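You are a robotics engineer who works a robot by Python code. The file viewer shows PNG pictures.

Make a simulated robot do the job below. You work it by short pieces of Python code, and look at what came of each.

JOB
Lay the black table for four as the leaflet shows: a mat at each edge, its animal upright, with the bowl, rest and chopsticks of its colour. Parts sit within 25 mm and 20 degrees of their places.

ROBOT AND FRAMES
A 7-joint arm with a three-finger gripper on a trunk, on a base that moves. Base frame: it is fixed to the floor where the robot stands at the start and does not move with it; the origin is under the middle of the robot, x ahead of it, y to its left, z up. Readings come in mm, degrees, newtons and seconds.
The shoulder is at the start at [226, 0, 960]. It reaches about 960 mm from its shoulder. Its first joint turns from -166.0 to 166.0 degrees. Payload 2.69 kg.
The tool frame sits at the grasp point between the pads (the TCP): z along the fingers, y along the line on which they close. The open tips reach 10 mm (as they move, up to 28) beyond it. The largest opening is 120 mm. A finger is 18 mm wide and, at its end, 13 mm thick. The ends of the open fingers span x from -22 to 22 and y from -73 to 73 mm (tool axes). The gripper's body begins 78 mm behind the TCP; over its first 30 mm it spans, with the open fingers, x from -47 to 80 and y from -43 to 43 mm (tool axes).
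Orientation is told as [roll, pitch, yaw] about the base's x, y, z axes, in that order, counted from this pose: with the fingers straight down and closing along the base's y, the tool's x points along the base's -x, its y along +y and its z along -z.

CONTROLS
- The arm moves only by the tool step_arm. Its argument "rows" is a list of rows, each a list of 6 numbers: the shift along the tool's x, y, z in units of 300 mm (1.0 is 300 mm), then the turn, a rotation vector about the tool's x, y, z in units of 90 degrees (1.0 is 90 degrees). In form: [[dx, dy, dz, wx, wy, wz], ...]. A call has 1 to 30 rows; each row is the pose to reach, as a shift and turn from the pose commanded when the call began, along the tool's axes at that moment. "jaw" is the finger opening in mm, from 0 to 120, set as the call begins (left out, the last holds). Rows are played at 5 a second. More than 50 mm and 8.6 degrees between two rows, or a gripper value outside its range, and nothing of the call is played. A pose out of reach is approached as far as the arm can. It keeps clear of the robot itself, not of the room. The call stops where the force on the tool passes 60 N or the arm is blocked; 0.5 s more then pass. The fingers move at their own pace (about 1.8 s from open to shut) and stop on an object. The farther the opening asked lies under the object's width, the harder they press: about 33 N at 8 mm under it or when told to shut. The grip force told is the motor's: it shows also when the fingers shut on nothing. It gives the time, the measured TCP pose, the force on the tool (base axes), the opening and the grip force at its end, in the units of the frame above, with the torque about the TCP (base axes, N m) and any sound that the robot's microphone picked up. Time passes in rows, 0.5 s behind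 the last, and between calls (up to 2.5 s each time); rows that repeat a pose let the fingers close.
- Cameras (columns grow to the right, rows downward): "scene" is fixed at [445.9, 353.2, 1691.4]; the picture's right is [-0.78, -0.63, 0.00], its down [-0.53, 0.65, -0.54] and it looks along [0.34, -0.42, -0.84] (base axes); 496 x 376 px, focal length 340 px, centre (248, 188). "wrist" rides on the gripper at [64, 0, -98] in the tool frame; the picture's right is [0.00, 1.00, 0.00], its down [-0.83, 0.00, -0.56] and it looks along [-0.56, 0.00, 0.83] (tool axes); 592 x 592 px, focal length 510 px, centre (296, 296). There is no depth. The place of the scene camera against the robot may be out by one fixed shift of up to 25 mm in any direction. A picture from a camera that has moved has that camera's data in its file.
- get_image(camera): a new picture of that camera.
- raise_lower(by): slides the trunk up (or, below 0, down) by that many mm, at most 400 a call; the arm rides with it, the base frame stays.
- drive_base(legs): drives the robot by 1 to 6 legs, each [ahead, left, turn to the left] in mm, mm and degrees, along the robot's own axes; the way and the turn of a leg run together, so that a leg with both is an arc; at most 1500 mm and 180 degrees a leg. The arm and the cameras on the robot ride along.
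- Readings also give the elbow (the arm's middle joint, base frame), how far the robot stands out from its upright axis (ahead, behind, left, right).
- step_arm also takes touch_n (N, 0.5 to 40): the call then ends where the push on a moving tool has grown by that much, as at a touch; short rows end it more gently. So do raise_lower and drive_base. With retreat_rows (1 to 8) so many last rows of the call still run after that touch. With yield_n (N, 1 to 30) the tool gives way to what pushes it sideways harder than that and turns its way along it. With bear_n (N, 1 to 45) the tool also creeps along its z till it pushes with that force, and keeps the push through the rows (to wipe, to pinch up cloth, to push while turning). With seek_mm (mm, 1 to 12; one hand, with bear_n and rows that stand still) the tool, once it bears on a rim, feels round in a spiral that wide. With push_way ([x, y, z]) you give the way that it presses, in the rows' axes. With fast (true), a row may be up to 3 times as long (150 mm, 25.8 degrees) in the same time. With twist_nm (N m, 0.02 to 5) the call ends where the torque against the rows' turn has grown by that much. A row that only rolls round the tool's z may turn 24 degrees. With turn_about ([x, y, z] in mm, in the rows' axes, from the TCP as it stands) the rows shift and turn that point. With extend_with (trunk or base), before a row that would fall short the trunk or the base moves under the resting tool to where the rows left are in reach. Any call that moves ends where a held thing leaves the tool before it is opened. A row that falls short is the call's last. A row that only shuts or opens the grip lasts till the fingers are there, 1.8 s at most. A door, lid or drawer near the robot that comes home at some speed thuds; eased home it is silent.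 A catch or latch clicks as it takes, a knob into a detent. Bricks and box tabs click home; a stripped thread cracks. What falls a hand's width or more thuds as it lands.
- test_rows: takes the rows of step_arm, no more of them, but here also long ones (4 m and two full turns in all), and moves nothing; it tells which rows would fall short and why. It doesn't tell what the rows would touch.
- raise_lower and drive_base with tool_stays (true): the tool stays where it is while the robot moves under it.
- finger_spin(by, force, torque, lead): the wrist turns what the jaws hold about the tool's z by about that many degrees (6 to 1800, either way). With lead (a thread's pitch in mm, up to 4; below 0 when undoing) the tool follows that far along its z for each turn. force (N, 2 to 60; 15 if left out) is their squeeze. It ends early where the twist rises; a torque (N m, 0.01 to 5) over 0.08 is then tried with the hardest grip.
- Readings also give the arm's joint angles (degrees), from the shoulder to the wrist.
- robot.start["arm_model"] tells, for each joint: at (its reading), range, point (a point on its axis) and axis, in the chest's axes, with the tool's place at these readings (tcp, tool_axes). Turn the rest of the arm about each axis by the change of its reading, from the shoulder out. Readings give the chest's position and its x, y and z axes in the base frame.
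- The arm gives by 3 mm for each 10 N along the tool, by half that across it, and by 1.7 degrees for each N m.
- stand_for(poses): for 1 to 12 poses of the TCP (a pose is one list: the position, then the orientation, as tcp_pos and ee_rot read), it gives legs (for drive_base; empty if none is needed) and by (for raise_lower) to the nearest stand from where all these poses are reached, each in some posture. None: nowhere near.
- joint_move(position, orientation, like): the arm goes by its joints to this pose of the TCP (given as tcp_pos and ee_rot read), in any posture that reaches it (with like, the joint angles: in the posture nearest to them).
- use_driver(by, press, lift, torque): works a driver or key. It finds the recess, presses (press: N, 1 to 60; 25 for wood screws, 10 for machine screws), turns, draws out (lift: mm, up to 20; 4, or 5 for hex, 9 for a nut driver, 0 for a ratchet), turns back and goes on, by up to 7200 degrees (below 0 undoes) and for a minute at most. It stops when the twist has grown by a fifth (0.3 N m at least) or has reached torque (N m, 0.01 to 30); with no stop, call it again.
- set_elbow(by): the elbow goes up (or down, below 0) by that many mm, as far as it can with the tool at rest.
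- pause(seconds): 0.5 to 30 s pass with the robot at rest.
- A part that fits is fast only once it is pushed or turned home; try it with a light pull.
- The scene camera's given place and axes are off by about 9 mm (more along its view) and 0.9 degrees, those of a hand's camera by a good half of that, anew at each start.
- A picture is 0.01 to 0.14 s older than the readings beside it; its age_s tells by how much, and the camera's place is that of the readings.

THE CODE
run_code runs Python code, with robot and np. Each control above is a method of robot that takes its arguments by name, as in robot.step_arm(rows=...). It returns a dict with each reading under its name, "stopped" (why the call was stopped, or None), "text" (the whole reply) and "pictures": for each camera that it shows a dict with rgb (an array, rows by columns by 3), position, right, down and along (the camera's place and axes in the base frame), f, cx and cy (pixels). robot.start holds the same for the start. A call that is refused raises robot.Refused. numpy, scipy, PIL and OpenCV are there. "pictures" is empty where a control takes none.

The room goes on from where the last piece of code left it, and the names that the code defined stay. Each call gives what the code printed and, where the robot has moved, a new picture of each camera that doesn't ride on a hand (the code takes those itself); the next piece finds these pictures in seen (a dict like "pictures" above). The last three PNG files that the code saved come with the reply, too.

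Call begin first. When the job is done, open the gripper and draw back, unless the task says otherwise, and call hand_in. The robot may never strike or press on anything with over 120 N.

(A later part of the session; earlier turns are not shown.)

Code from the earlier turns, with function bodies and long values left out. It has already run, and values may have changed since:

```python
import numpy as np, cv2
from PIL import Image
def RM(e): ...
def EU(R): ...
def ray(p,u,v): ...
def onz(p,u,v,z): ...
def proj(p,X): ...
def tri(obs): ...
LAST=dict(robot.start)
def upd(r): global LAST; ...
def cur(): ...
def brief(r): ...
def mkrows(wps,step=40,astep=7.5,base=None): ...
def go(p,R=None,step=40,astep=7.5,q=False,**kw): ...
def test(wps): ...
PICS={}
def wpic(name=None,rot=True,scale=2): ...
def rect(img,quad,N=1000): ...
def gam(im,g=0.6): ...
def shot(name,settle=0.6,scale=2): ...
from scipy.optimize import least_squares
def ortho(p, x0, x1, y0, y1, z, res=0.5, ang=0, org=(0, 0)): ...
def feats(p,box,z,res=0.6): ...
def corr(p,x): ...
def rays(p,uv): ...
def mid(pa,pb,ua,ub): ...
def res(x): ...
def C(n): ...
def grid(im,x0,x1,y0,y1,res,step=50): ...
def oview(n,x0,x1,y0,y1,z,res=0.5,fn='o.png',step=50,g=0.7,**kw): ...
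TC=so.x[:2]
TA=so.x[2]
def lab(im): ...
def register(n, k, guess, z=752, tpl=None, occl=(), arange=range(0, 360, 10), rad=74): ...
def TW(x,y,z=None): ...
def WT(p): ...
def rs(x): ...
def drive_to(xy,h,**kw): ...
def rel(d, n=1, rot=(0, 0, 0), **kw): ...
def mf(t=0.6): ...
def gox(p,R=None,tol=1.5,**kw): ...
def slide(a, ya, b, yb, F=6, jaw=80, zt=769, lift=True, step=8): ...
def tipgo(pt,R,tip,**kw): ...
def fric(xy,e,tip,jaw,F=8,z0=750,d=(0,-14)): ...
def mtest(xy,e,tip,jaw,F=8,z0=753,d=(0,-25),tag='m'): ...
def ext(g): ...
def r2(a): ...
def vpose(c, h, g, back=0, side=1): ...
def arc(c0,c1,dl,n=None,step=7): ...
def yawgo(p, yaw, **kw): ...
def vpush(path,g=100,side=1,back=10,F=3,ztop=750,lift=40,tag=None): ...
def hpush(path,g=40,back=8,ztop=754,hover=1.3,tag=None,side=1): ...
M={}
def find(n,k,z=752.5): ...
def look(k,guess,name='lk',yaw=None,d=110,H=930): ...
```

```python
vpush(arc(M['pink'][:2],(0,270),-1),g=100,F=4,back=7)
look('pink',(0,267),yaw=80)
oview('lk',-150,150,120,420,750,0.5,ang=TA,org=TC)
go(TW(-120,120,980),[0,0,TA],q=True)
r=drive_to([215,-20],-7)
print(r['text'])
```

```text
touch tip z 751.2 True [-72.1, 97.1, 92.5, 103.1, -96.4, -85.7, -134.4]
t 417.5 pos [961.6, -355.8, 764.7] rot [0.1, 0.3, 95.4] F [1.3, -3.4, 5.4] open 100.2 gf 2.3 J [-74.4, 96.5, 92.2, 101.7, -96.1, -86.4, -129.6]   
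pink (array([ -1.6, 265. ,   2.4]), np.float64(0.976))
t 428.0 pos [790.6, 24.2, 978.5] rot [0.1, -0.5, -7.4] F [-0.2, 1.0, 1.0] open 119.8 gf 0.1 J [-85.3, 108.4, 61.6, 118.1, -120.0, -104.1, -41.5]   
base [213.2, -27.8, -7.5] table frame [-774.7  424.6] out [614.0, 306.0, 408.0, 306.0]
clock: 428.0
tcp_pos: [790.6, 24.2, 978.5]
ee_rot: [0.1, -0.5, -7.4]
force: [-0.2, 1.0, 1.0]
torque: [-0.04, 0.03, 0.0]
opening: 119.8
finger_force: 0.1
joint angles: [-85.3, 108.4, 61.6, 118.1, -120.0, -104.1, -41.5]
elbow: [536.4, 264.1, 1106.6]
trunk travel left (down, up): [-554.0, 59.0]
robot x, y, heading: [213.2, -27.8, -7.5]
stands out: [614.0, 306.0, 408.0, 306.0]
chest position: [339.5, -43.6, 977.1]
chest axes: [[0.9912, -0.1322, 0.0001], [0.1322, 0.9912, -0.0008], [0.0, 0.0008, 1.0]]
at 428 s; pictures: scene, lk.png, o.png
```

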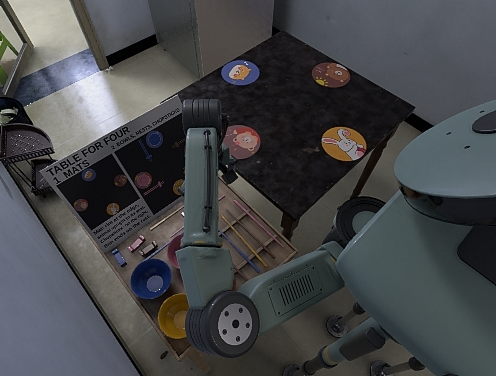

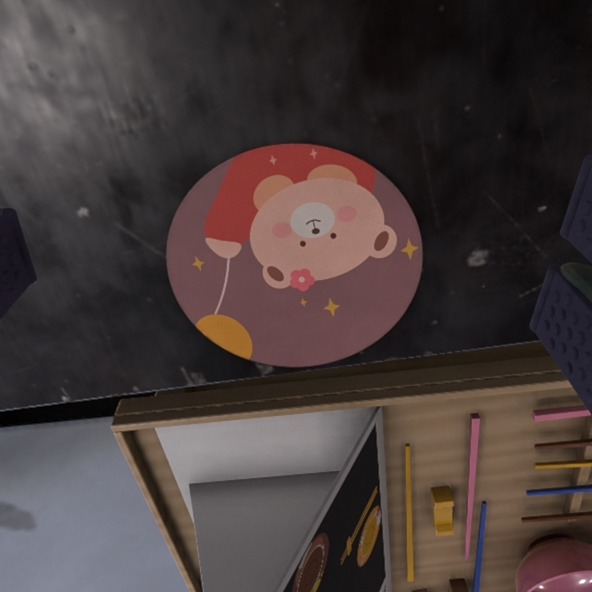

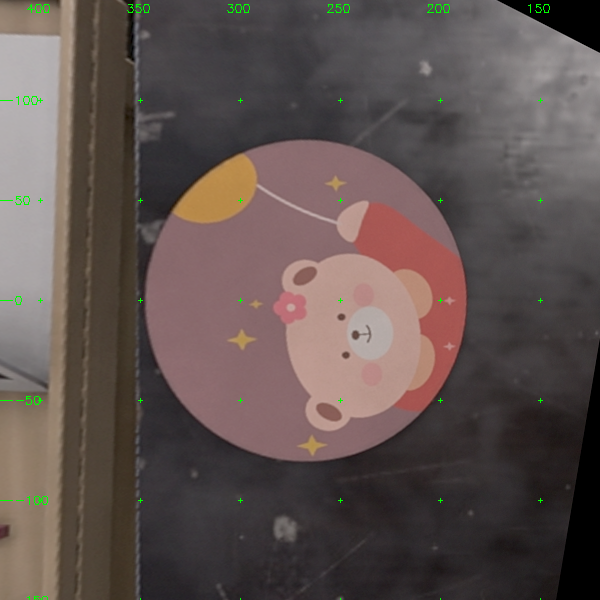

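```python
for (x,y) in [(-20,299),(-73,264),(58,252)]:
    im,_=ortho(C('lk'),x-10,x+10,y-10,y+10,752.5,0.1,ang=TA,org=TC)
    b=cv2.cvtColor(im,cv2.COLOR_RGB2LAB)[...,2].astype(float);wgt=np.clip(b-np.median(b)-3,0,None)
    vv,uu=np.mgrid[0:wgt.shape[0],0:wgt.shape[1]];Z=(uu-(uu*wgt).sum()/wgt.sum())-1j*(vv-(vv*wgt).sum()/wgt.sum())
    print(np.degrees(np.angle((wgt*Z**4).sum()))/4)
for i,(p,e) in enumerate([([620,200,980],[0,5,-7]),([740,215,960],[0,20,-7]),([720,20,950],[0,5,50])]):
    test([(p,e)])
r=go([640,200,960],[0,3,-7]);shot('k1')
r=go([720,60,950],[0,3,60]);shot('k2')
```

```text
2.1920618208995273
-31.31655409124716
2.027740027828657
would fall short: row 1 (row 1: the arm would meet the robot's body; short by 24.0 mm and 1.0 degrees; another posture of the arm reaches the last pose; with extend_with the robot looks for a place from which the rows are in reach)
would fall short: row 1 (row 1: the arm would meet the robot's body; short by 19.0 mm and 2.0 degrees; another posture of the arm reaches the last pose; with extend_with the robot looks for a place from which the rows are in reach)
every row is in reach
t 429.7 pos [642.2, 197.4, 960.1] rot [-0.3, 2.5, -7.0] F [0.0, 0.1, -0.2] open 119.8 gf 0.0 J [-119.7, 98.0, 56.9, 124.6, -117.8, -113.9, -13.3]   
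t 432.6 pos [720.6, 59.8, 950.0] rot [0.1, 3.1, 60.3] F [0.4, 0.0, -0.3] open 119.8 gf 0.2 J [-104.0, 111.5, 62.4, 128.2, -127.0, -95.9, -99.7]
at 433 s; pictures: scene, k1.png, k2.png
```

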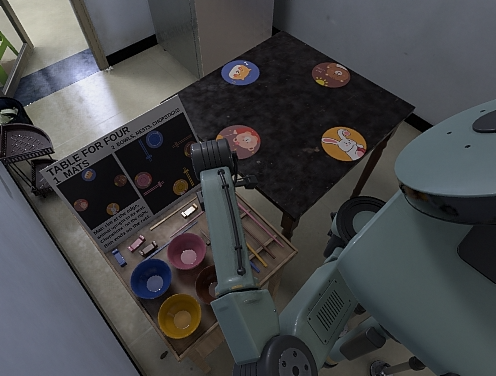

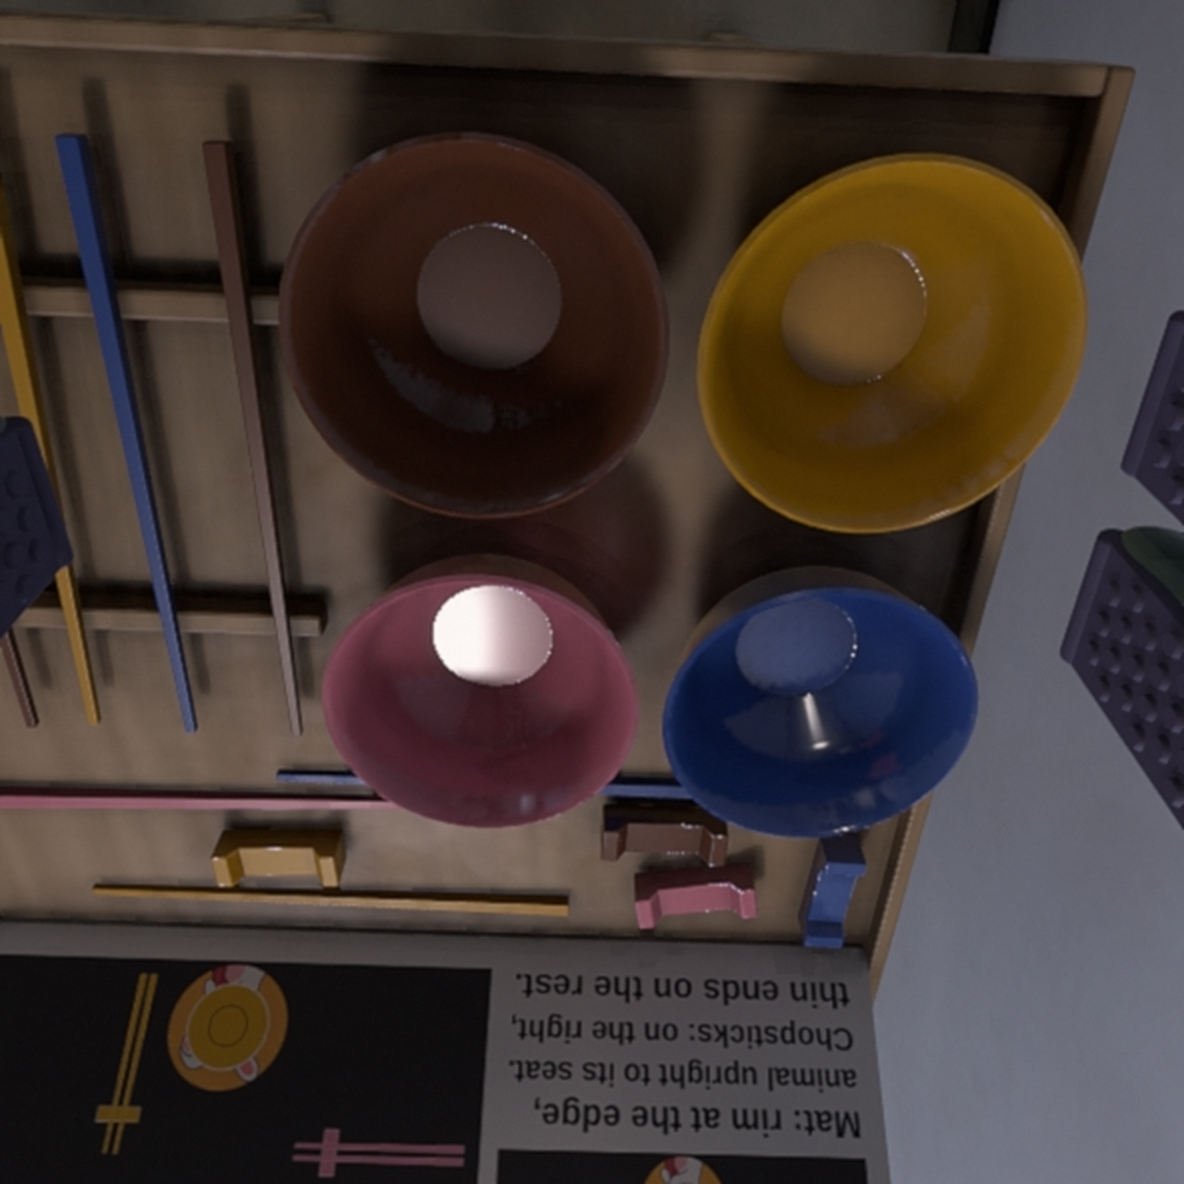

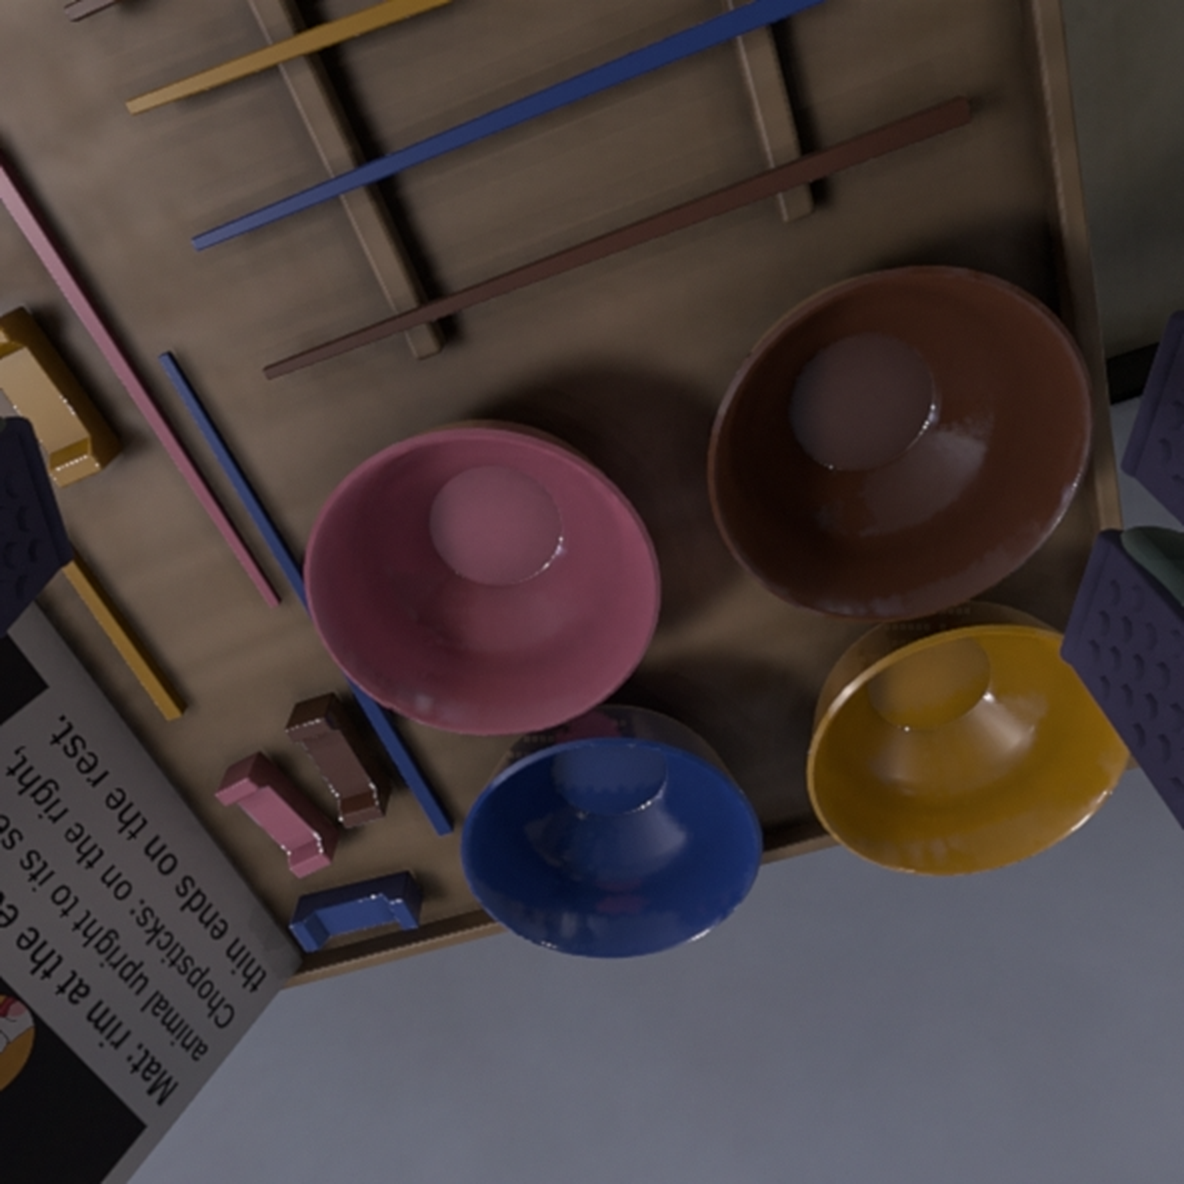

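```python
def circ(q,th): return np.stack([q[0]+q[3]*np.cos(th),q[1]+q[3]*np.sin(th),np.full_like(th,q[2])],-1)
def edgepts(p,q,w=5):
    th=np.linspace(0,2*np.pi,120,endpoint=False);uv=proj(p,circ(q,th));t=proj(p,circ(q,th+0.01))-uv
    nn=np.stack([t[:,1],-t[:,0]],-1);nn/=np.linalg.norm(nn,axis=1,keepdims=True)
    I=cv2.GaussianBlur(cv2.cvtColor(gam(p['rgb']),cv2.COLOR_RGB2LAB).astype(np.float32),(0,0),0.7)*np.float32([0.6,1,1])
    ss=np.arange(-w,w+0.01,0.25);P=(uv[:,None]+nn[:,None]*ss[None,:,None]-0.5).astype(np.float32)
    V=cv2.remap(I,P[...,0],P[...,1],cv2.INTER_LINEAR);G=np.linalg.norm(V[:,4:]-V[:,:-4],axis=2)
    j=G.argmax(1);g=G.max(1);e=uv+nn*ss[j+2][:,None]
    ok=(g>4)&((uv>w+2)&(uv<590-w)).all(1)
    return e[ok]
def fitrim(ns,q0,fix=None):
    q=np.array(q0,float)
    for w in (8,4,2.5):
        Es=[(C(n),edgepts(C(n),q,w)) for n in ns]
        def rs(x):
            if fix: x=np.r_[x[:2],fix]
            o=[]
            for p,e in Es:
                d=rays(p,e);X=p['position']+d*((x[2]-p['position'][2])/d[:,2])[:,None];o.append(np.hypot(X[:,0]-x[0],X[:,1]-x[1])-x[3])
            return np.concatenate(o)
        so=least_squares(rs,q[:2] if fix else q,loss='cauchy',f_scale=0.5);q=np.r_[so.x,fix] if fix else so.x
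    return q.round(1),np.median(abs(so.fun)).round(2)
Bc=dict(brown=((475,325),(900,440)),yellow=((890,343),(975,750)),pink=((482,700),(483,580)),blue=((820,712),(612,848)))
BW={}
for k,(a,b) in Bc.items():
    X,_=tri([(C('k1'),a[0]/2,a[1]/2),(C('k2'),b[0]/2,b[1]/2)])
    best=min((fitrim(['k1','k2'],[X[0]+dx,X[1],z,55]) for z in (785,790,795) for dx in (-4,0)),key=lambda o:o[1])
    BW[k]=best[0];print(k,X,best)
print('bottom',tri([(C('k1'),490/2,296/2),(C('k2'),863/2,402/2)]),tri([(C('k1'),493/2,636/2),(C('k2'),496/2,525/2)]))
print('tray corner',tri([(C('k1'),864/2,950/2),(C('k2'),303/2,962/2)]))
ims=[]
for n in ('k1','k2'):
    im=cv2.resize(gam(PICS[n]['rgb']),None,fx=1.5,fy=1.5)
    for k,q in BW.items():
        for u,v in proj(C(n),circ(q,np.linspace(0,6.28,50))): cv2.circle(im,(int(u*1.5),int(v*1.5)),1,(0,255,0),-1)
    ims.append(im)
Image.fromarray(np.hstack(ims)).save('o.png')
```

```text
brown [672.3 160.2 767.6] (array([674.6, 161.6, 780.7,  54.5]), np.float64(0.2))
yellow [690.2 279.2 772. ] (array([684.9, 271.3, 802.9,  50.2]), np.float64(0.21))
pink [804.8 140.  768.9] (array([804.1, 140.9, 777. ,  55.1]), np.float64(0.24))
blue [823.  259.5 770.7] (array([822.7, 258. , 776.2,  55. ]), np.float64(0.31))
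bottom (array([674.5, 161.1, 728.6]), [[-0.3, -0.4], [-0.3, 0.4]]) (array([804.2, 140.8, 728.7]), [[-0.3, -0.6], [-0.4, 0.6]])
tray corner (array([1000.8,  288.3,  729.9]), [[-0.1, -0.2], [-0.1, 0.2]])
at 433 s; pictures: o.png
```

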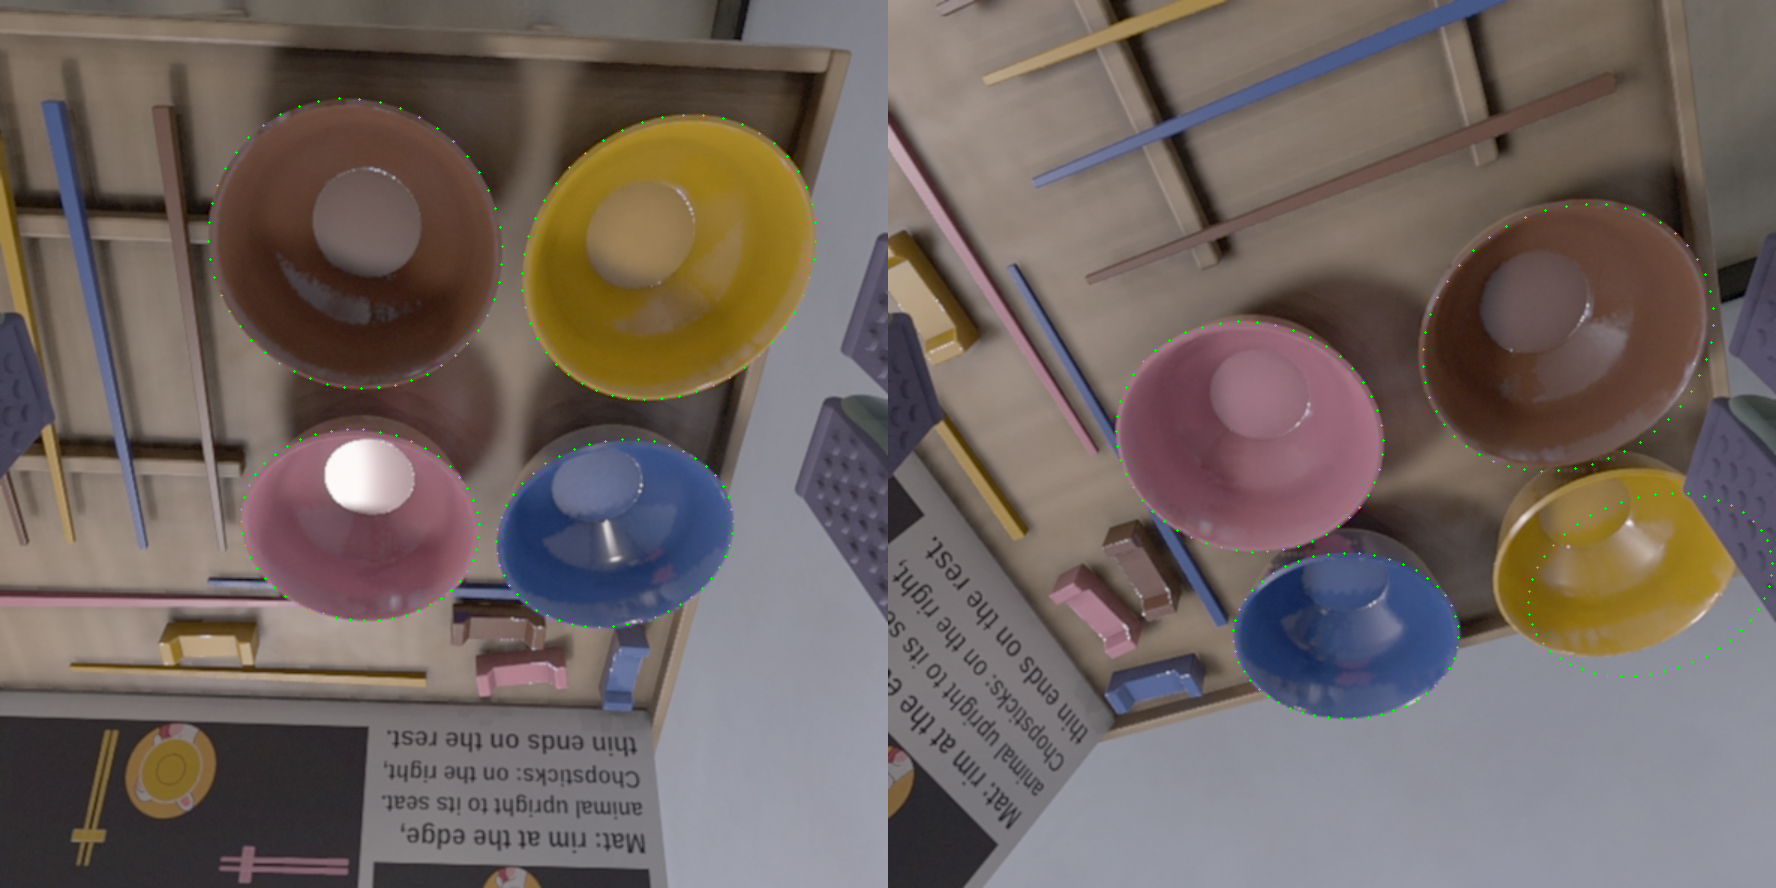

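```python
for k,g0 in dict(brown=(674.5,161),yellow=(693,279),pink=(804,141),blue=(822.7,258)).items():
    o=fitrim(['k1','k2'],[g0[0],g0[1],776.5,55],fix=[776.5,55]);BW[k]=o[0];print(k,o)
b=BW['brown']
yawgo(np.array([b[0],b[1],860]),-57);gox([b[0],b[1],812],[0,0,-57],tol=1);shot('g0',scale=1)
print(fitrim(['g0'],b,fix=[776.5,55]))
r=go([b[0],b[1],768.5],[0,0,-57],step=4,touch_n=3);shot('g1')
```

```text
brown (array([675.4, 161. , 776.5,  55. ]), np.float64(0.31))
yellow (array([693.9, 277.9, 776.5,  55. ]), np.float64(0.31))
pink (array([804.5, 141. , 776.5,  55. ]), np.float64(0.34))
blue (array([822.6, 257.8, 776.5,  55. ]), np.float64(0.35))
(array([673.4, 160.9, 776.5,  55. ]), np.float64(0.12))
t 442.8 pos [677.4, 160.7, 767.1] rot [0.1, 0.2, -57.4] F [-0.3, 0.8, 0.7] open 119.8 gf 0.1 J [-119.2, 92.9, 85.1, 137.9, -95.3, -91.2, 30.9]
at 443 s; pictures: scene, g0.png, g1.png
```

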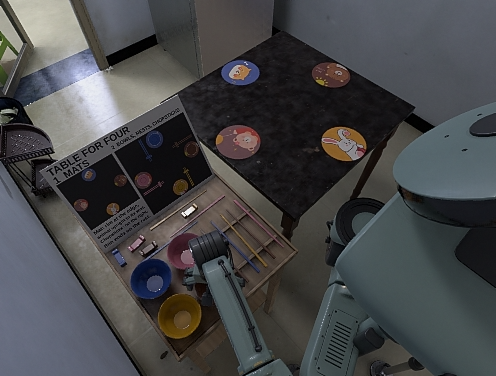

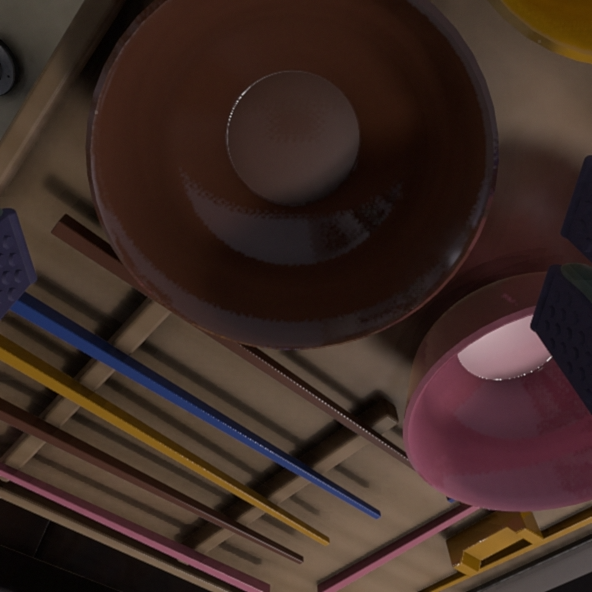

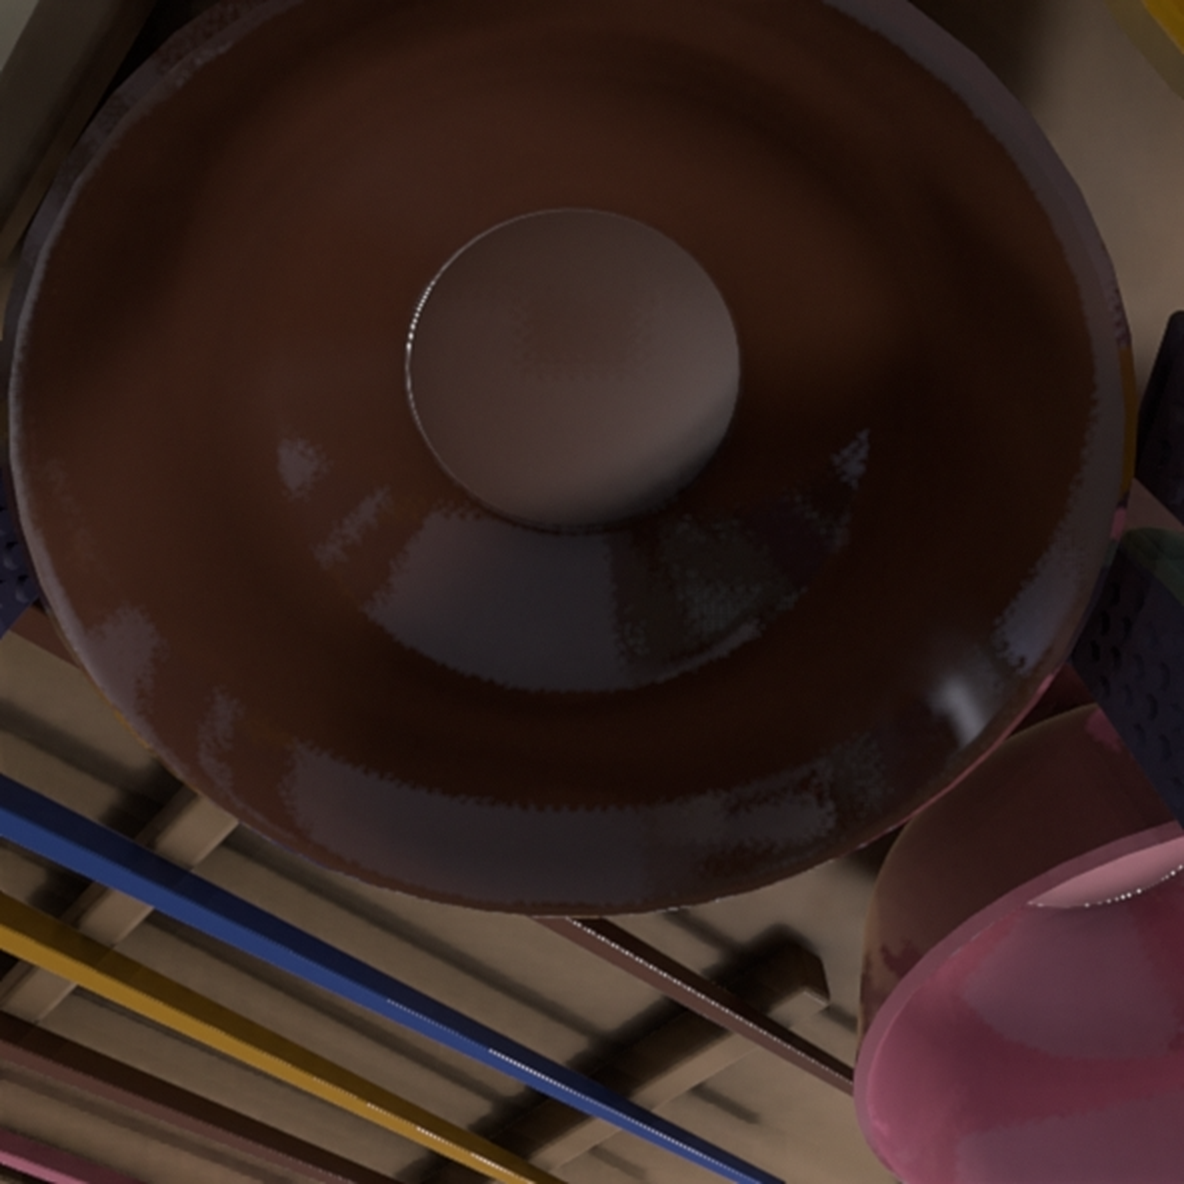

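```python
o=fitrim(['g1'],[673.4,160.9,776.5,55],fix=[776.5,55]);print(o,LAST['tcp_pos'])
gox([673.6,161,768],[0,0,-57],tol=0.8);brief(LAST)
r=rel([0,0,0],5,jaw=104);brief(r);f0=mf();print(f0)
r=rel([0,0,15],5);f1=mf();brief(LAST);print(f1,LAST['torque'])
r=rel([0,0,70],5);f1=mf();brief(LAST);print(f1,LAST['torque']);shot('g2',scale=1)
```

```text
(array([673.5, 161. , 776.5,  55. ]), np.float64(0.24)) [677.4, 160.8, 767.2]
t 446.4 pos [673.3, 159.7, 767.0] rot [-0.1, 0.1, -56.9] F [0.1, -0.9, 0.0] open 119.8 gf 0.0 J [-118.8, 91.7, 77.6, 137.1, -100.3, -97.3, 30.0]   
t 448.0 pos [673.4, 159.7, 767.3] rot [0.4, 0.2, -56.9] F [1.4, 0.1, 0.0] open 106.0 gf 5.9 J [-118.9, 91.7, 77.5, 137.5, -99.9, -97.1, 29.9]   
[0.98 0.15 1.3 ]
t 450.6 pos [672.8, 161.4, 782.6] rot [0.4, 0.2, -56.9] F [-0.9, 0.3, -2.5] open 106.0 gf 5.8 J [-118.8, 92.5, 75.0, 136.8, -102.3, -98.3, 30.1]   
[-0.24 -0.08 -2.  ] [-0.04, 0.0, -0.02]
t 452.7 pos [673.7, 159.3, 852.1] rot [0.4, 0.2, -56.9] F [-0.4, -0.5, -2.0] open 106.0 gf 6.0 J [-118.8, 100.4, 66.5, 132.6, -113.4, -99.6, 31.4]   
[ 0.17 -0.12 -1.69] [0.03, 0.01, 0.01]
at 453 s; pictures: scene, g2.png
```

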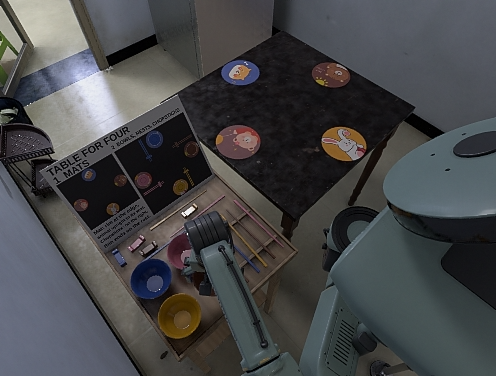

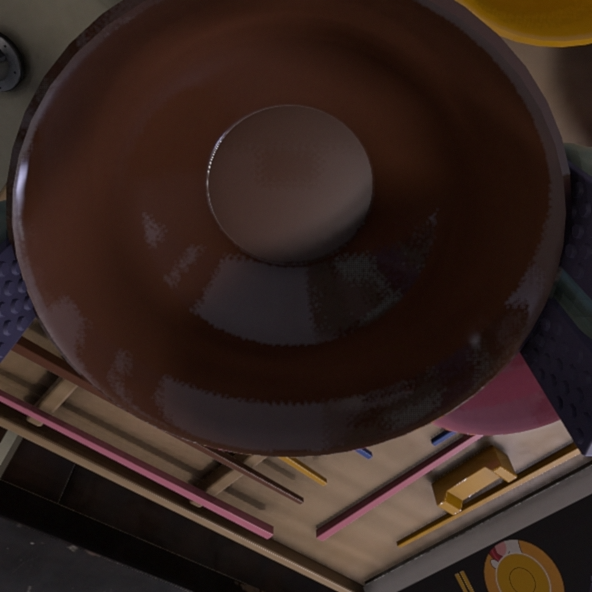

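```python
r=rel([0,0,0],3,jaw=100);brief(r)
go([720,-60,900],[0,0,-40],step=25)
drive_to(TW(-690,-20),TA)
shot('g3',scale=1)
def place_bowl(xy,e,zexp=796):
    P=TW(*xy)
    go([P[0],P[1],max(870,cur()[0][2]-30)],e,step=25,q=True);gox([P[0],P[1],zexp+14],e,tol=1.2,step=15);f0=mf()
    r=rel([0,0,-22],15,touch_n=2.5);f=mf();brief(LAST);print('before',f0,'after',f,r['stopped'],WT(LAST['tcp_pos']))
    return r
r=place_bowl((-1.5,-266),[0,0,-40]);shot('g4',scale=1)
```

```text
t 454.3 pos [673.7, 159.3, 852.0] rot [0.4, 0.2, -56.9] F [1.0, 0.4, -2.1] open 106.0 gf 19.1 J [-118.8, 100.4, 66.5, 132.5, -113.4, -99.6, 31.4]   
t 456.8 pos [719.6, -57.5, 901.9] rot [-0.3, -0.1, -40.1] F [0.3, 0.7, -2.3] open 106.0 gf 18.8 J [-84.1, 111.0, 58.7, 133.8, -126.9, -95.7, -25.2]   
t 460.8 pos [745.2, -508.9, 902.3] rot [-0.3, 0.0, -40.2] F [-0.1, 0.3, -0.9] open 106.0 gf 19.2 J [-84.1, 111.0, 58.7, 133.9, -127.0, -95.6, -25.1]   
base [241.4, -475.8, -7.8] table frame [-691.7  -16.5] out [560.0, 306.0, 398.0, 306.0]
t 470.9 pos [895.7, -808.4, 796.5] rot [0.1, -0.2, -39.8] F [0.4, -0.3, 0.0] open 106.0 gf 18.2 J [-22.3, 105.3, 89.5, 96.5, -105.0, -88.6, -42.1]   
before [-0.19  0.2  -1.59] after [-0.11 -0.63  0.27] stopped in row 13: the force on the tool changed by as much as was asked; the commanded pose now lies on the row's line, as far along as the tool got [  -1.55037663 -266.27910213]
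at 471 s; pictures: scene, g3.png, g4.png
```

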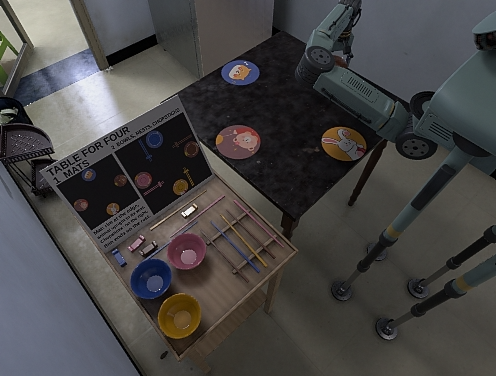

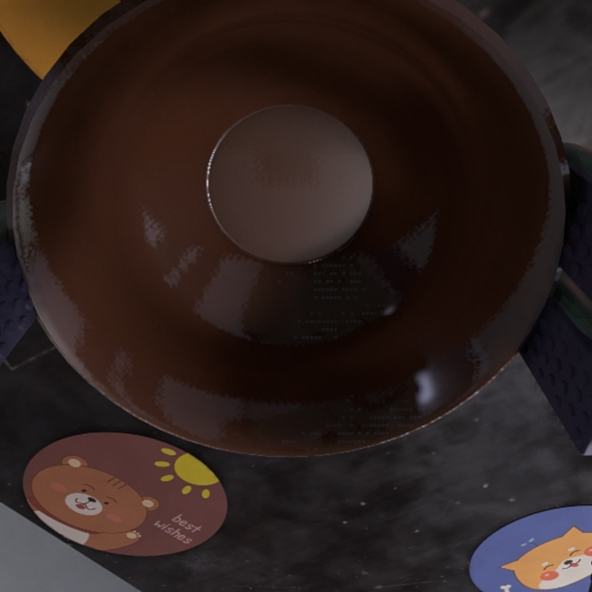

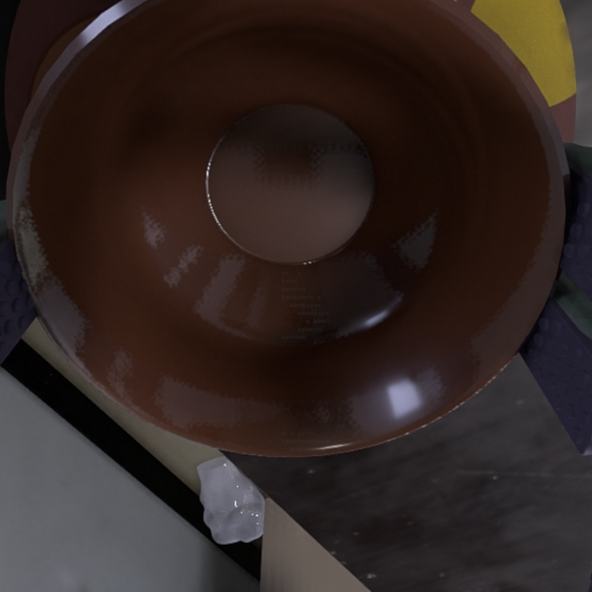

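```python
def release_bowl():
    rel([0,0,0],4,jaw=120);rel([0,0,35],7);rel([0,0,70],3)
release_bowl();shot('g5',scale=1)
o=fitrim(['g5'],list(TW(-1.5,-266))+[805.7,55],fix=[805.7,55]);print(o,WT(o[0]))
go(TW(-200,0,930),[0,0,-7],q=True)
drive_to([200,0],-7)
def pick_bowl(k,e):
    b=BW[k]
    go([b[0],b[1],880],e,q=True,jaw=120);gox([b[0],b[1],815],e,tol=1);shot('g0',scale=1)
    o=fitrim(['g0'],b,fix=[776.5,55]);print(o);b=o[0]
    r=go([b[0],b[1],795],e,q=True,step=6);gox([b[0],b[1],795],e,tol=0.8)
    r=go([b[0],b[1],768],e,step=3,touch_n=3)
    if r['stopped']: return
    gox([b[0],b[1],768],e,tol=1.2);brief(LAST)
    r=rel([0,0,0],6,jaw=100.5);brief(r)
    r=rel([0,0,15],5);r=rel([0,0,90],5);f1=mf();brief(LAST);print(f1,LAST['torque']);shot('g2',scale=1)
pick_bowl('yellow',[0,0,-7])
```

```text
(array([ 894.5, -807.8,  805.7,   55. ]), np.float64(0.15)) [  -2.814953   -265.83094301]
t 482.5 pos [693.2, -27.0, 932.1] rot [0.0, 0.0, -7.0] F [-0.6, 0.5, -0.3] open 119.9 gf 0.1 J [-78.3, 106.4, 52.4, 132.6, -128.4, -103.8, -65.4]   
base [197.5, 11.8, -7.8] table frame [-795.2  462. ] out [542.0, 306.0, 394.0, 306.0]
(array([693.3, 276.7, 776.5,  55. ]), np.float64(0.33))
t 494.5 pos [692.7, 277.3, 766.9] rot [0.3, 0.4, -7.0] F [0.5, -0.5, -0.4] open 119.9 gf 0.0 J [-117.1, 94.6, 82.3, 123.5, -97.9, -94.3, -7.6]   
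t 495.6 pos [692.9, 276.2, 768.3] rot [0.0, 0.0, -7.0] F [-0.1, -0.7, 0.1] open 119.9 gf 0.1 J [-117.3, 95.7, 82.0, 123.2, -99.3, -93.5, -7.2]   
t 497.1 pos [692.9, 276.2, 768.3] rot [0.0, 0.0, -7.0] F [0.3, 0.4, 0.0] open 100.8 gf 0.1 J [-117.3, 95.7, 82.0, 123.2, -99.3, -93.5, -7.2]   
t 500.5 pos [693.6, 277.1, 873.5] rot [0.0, 0.0, -7.0] F [-0.1, -0.6, 0.0] open 100.8 gf 0.1 J [-116.2, 102.4, 70.2, 117.4, -110.5, -101.2, -6.1]   
[-0.35 -0.24  0.11] [0.01, -0.01, 0.04]
at 501 s; pictures: scene, g5.png, g0.png, g2.png
```

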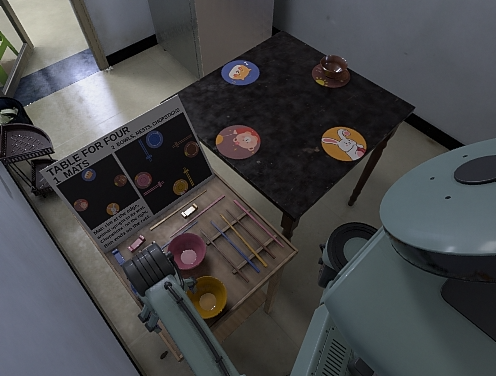

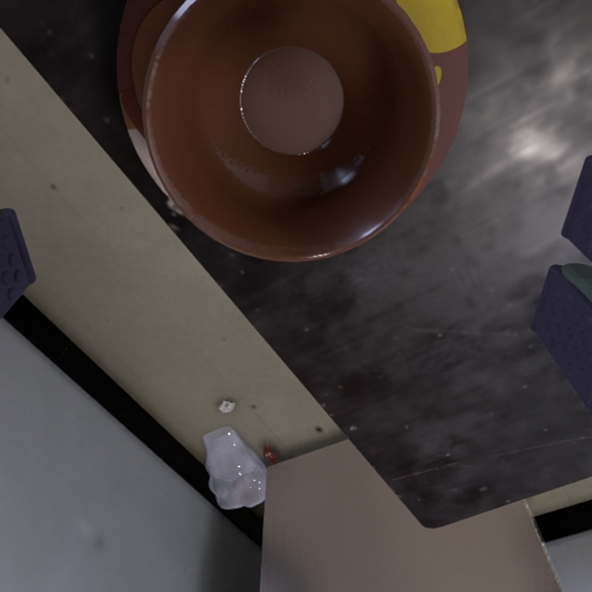

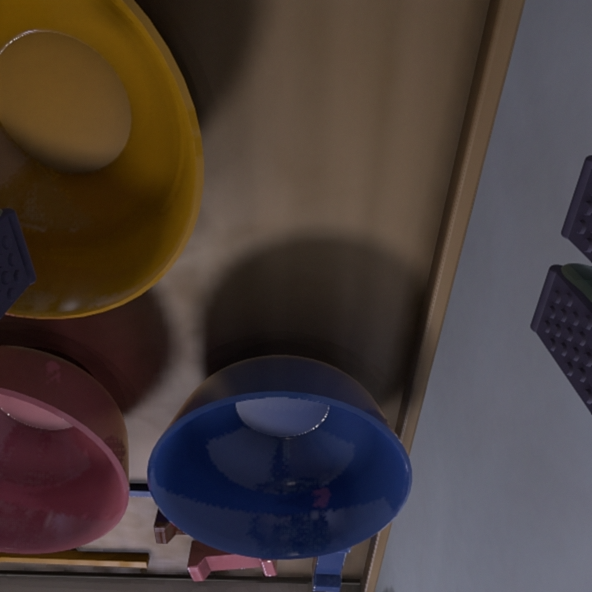

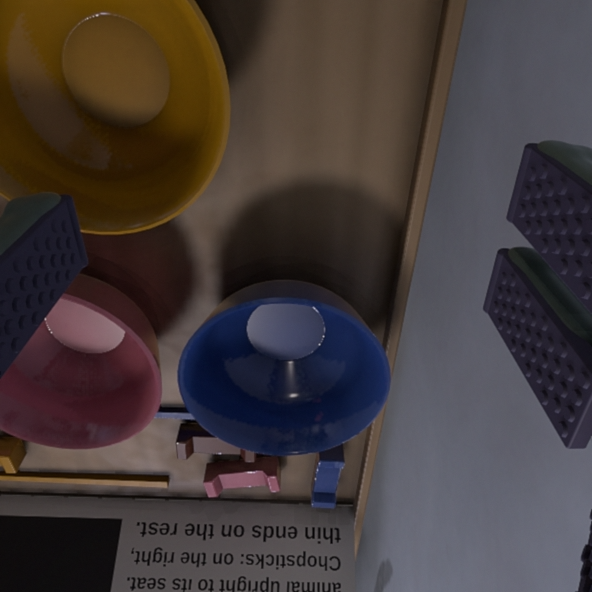

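```python
print(LAST['text'])
go([640,130,950],[0,0,-7],jaw=120);shot('k3')
oview('k3',560,1020,-80,360,776.5,0.5)
```

```text
clock: 501.1
tcp_pos: [693.6, 277.1, 873.4]
ee_rot: [0.0, 0.0, -7.0]
force: [-0.7, -0.2, 0.7]
mean force: [-0.01, 0.15, 0.18]
torque: [-0.02, -0.02, -0.01]
opening: 100.8
finger_force: 0.0
joint angles: [-116.2, 102.3, 70.2, 117.4, -110.5, -101.2, -6.1]
elbow: [345.2, 327.2, 1026.6]
trunk travel left (down, up): [-515.0, 98.0]
robot x, y, heading: [197.5, 12.0, -7.8]
stands out: [501.0, 306.0, 407.0, 306.0]
chest position: [326.3, -5.2, 939.0]
chest axes: [[0.9912, -0.1325, 0.0], [0.1325, 0.9912, 0.0], [0.0, 0.0, 1.0]]
t 502.5 pos [641.3, 130.6, 949.4] rot [0.2, -0.2, -7.0] F [0.0, 0.2, 0.3] open 119.9 gf 0.1 J [-116.2, 109.3, 49.9, 131.3, -131.8, -103.7, -28.2]
at 503 s; pictures: scene, k3.png, o.png
```

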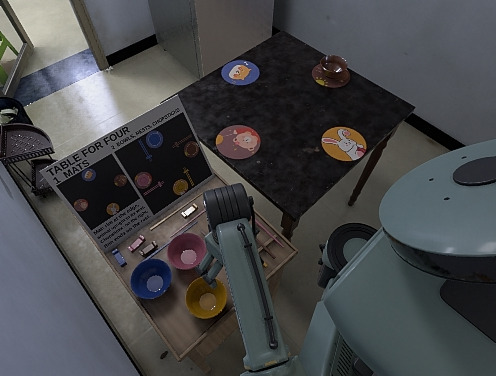

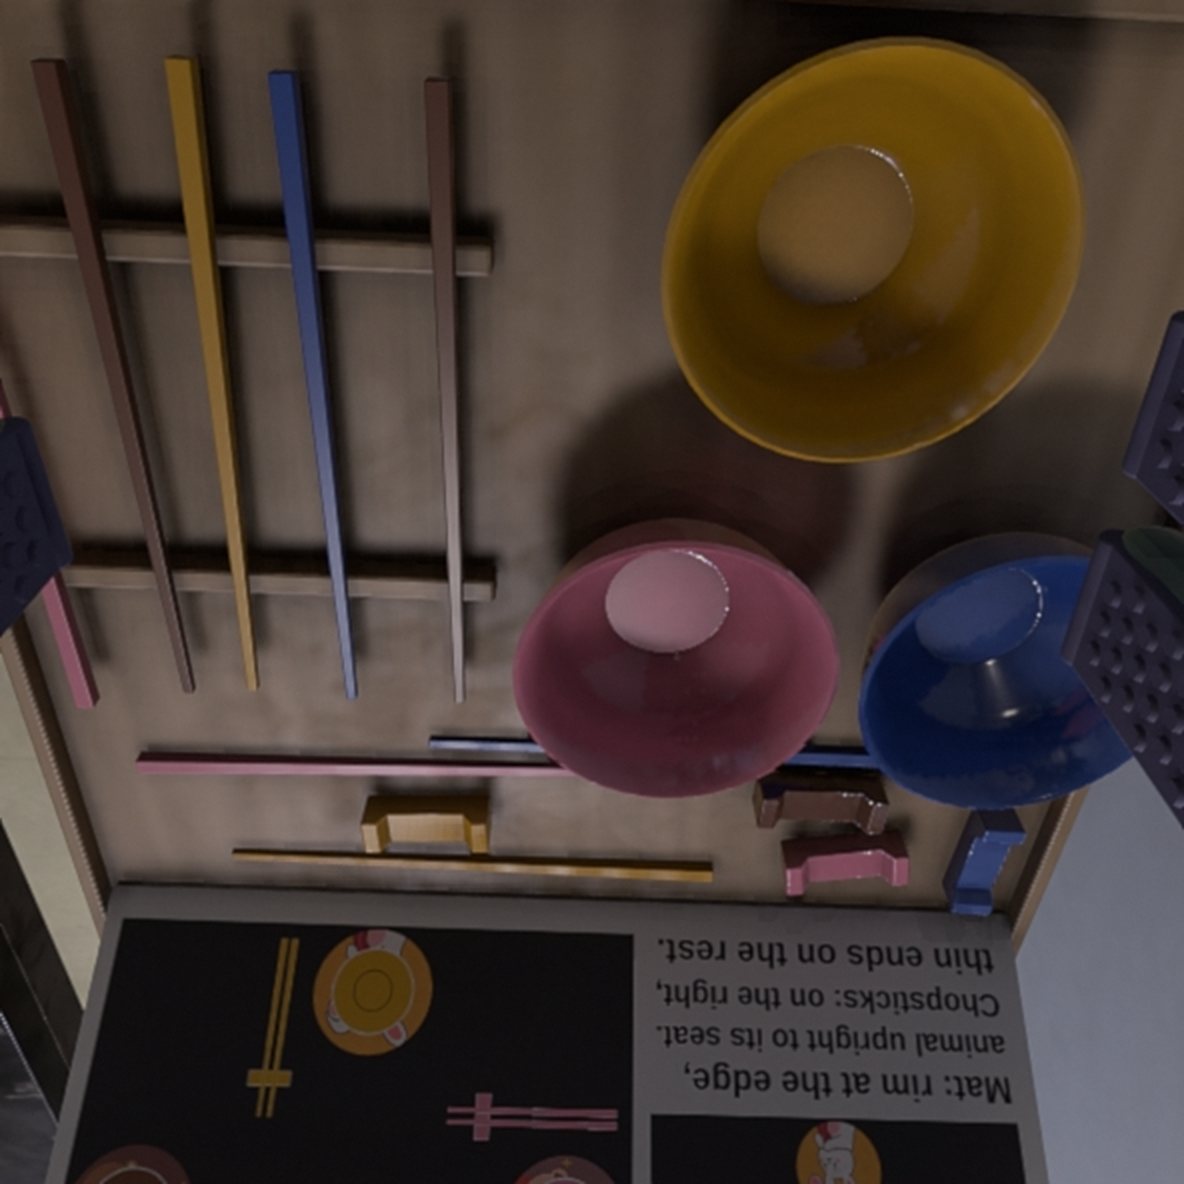

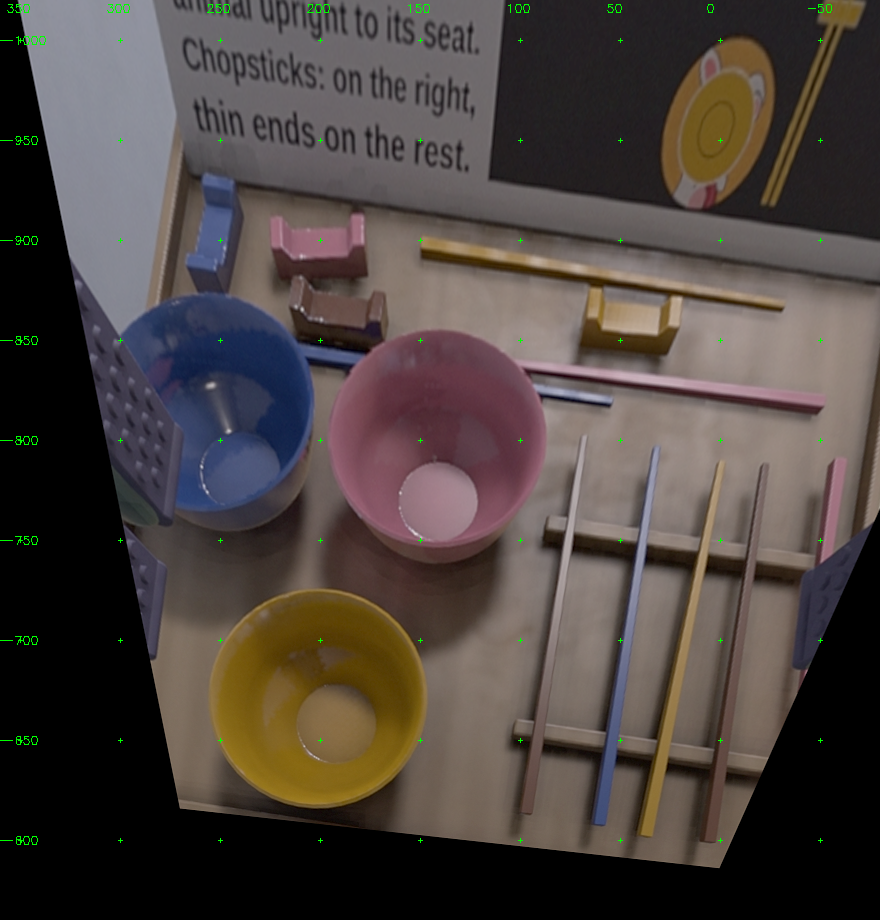

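```python
def rimcheck(n,q):
    p=C(n);e=edgepts(p,q,4);d=rays(p,e);X=p['position']+d*((q[2]-p['position'][2])/d[:,2])[:,None]
    return int((abs(np.hypot(X[:,0]-q[0],X[:,1]-q[1])-q[3])<0.9).sum())
def pick_bowl(k,e):
    b=BW[k]
    go([b[0],b[1],880],e,q=True,jaw=120);gox([b[0],b[1],815],e,tol=1);shot('g0',scale=1)
    o=fitrim(['g0'],b,fix=[776.5,55]);b=o[0];n=rimcheck('g0',b);print(o,'inliers',n)
    if n<50: print('BAD FIT');return False
    r=go([b[0],b[1],795],e,q=True,step=6);gox([b[0],b[1],795],e,tol=0.8)
    r=go([b[0],b[1],768],e,step=3,touch_n=3)
    if r['stopped']: return False
    gox([b[0],b[1],768],e,tol=1.2);brief(LAST)
    r=rel([0,0,0],6,jaw=100.5);brief(r)
    if r['finger_force']<8: print('NO GRIP');return False
    r=rel([0,0,15],5);r=rel([0,0,100],5);f1=mf();brief(LAST);print(f1,LAST['torque']);shot('g2',scale=1)
    return f1[2]<-0.8
BW['yellow']=fitrim(['k3'],[671,201,776.5,55],fix=[776.5,55])[0];print(BW['yellow'])
ok=pick_bowl('yellow',[0,0,-20])
```

```text
[671.  201.2 776.5  55. ]
(array([671.6, 200.8, 776.5,  55. ]), np.float64(0.11)) inliers 99
t 513.5 pos [673.3, 200.9, 767.6] rot [0.0, 0.2, -19.9] F [-0.3, 0.3, 0.0] open 119.9 gf 0.1 J [-117.7, 97.9, 80.9, 135.7, -102.0, -90.9, -6.3]   
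t 516.1 pos [670.6, 200.2, 769.4] rot [-0.2, -0.3, -19.9] F [-0.3, 0.3, 0.6] open 119.9 gf 0.1 J [-118.3, 98.5, 80.5, 135.8, -102.8, -90.2, -5.8]   
t 517.9 pos [670.6, 200.2, 769.7] rot [-0.2, -0.2, -20.1] F [0.0, 0.0, 1.1] open 107.2 gf 19.5 J [-118.3, 98.5, 80.5, 135.7, -102.9, -90.3, -5.8]   
t 521.3 pos [669.5, 199.2, 884.2] rot [-0.2, -0.2, -20.0] F [0.1, -0.5, -1.2] open 107.2 gf 19.3 J [-118.1, 105.5, 64.6, 128.4, -118.4, -98.9, -3.8]   
[-0.01 -0.24 -1.66] [-0.03, 0.0, -0.02]
at 522 s; pictures: scene, g0.png, g2.png
```

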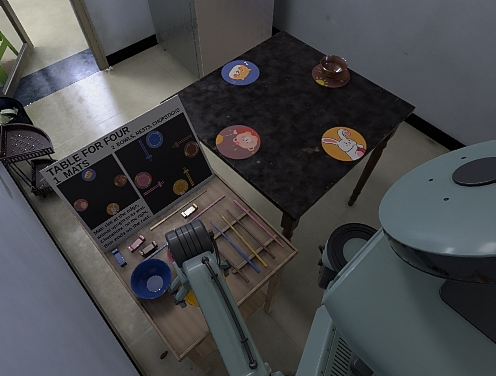

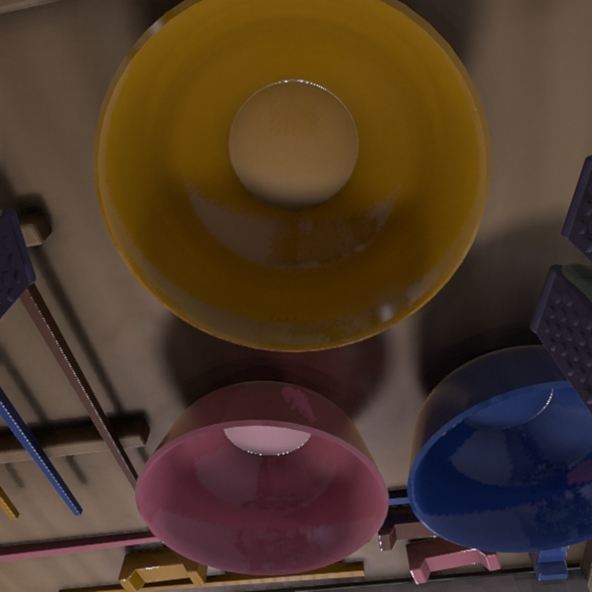

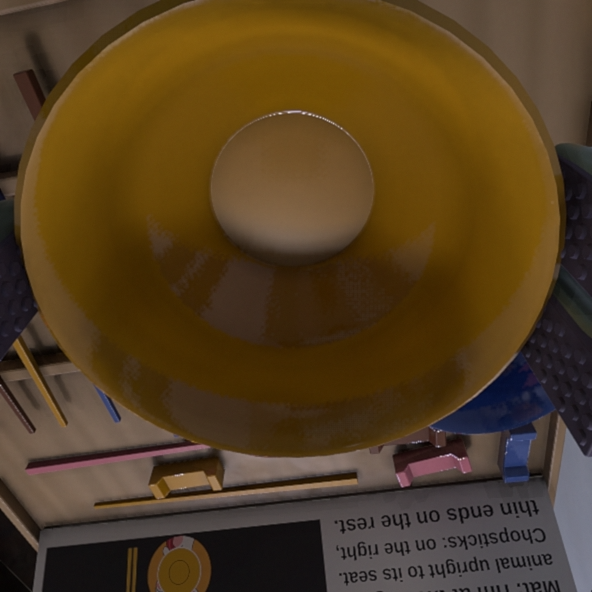

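```python
go([770,-50,890],[0,0,-30],step=25,q=True);go([760,-330,890],[0,0,-45],step=25)
r=place_bowl((-267.5,0.5),[0,0,-60],zexp=798.5)
if r['stopped'] and abs(LAST['tcp_pos'][2]-798.5)<4:
    release_bowl();shot('g5',scale=1)
    o=fitrim(['g5'],list(TW(-267.5,0))+[805.7,55],fix=[805.7,55]);print(o,WT(o[0]))
    go([760,-330,910],[0,0,-45],q=True);go([770,-50,910],[0,0,-45],q=True);go([720,180,930],[0,0,-7]);shot('k3',scale=1)
```

```text
t 527.4 pos [758.5, -328.5, 888.9] rot [0.1, -0.2, -45.0] F [-0.5, 0.2, -1.3] open 107.2 gf 19.6 J [-21.0, 109.8, 76.7, 105.1, -112.5, -96.9, -50.4]   
t 537.1 pos [664.7, -509.1, 798.0] rot [-0.1, 0.1, -60.3] F [-0.5, 0.2, -1.3] open 107.2 gf 19.4 J [10.2, 103.6, 89.4, 90.6, -103.6, -90.5, -48.3]   
before [ 0.03  0.5  -1.62] after [-0.17 -0.09 -1.5 ] stopped in row 12: the force on the tool changed by as much as was asked; the commanded pose now lies on the row's line, as far along as the tool got [-267.54327523    2.4015036 ]
(array([ 665.1, -509.5,  805.7,   55. ]), np.float64(0.2)) [-267.09719923    2.05362976]
t 547.0 pos [721.9, 178.3, 932.4] rot [-0.2, 0.2, -6.7] F [0.5, 0.0, -0.4] open 120.0 gf 0.1 J [-106.3, 109.4, 62.6, 119.0, -121.0, -102.8, -21.8]
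at 548 s; pictures: scene, g5.png, k3.png
```

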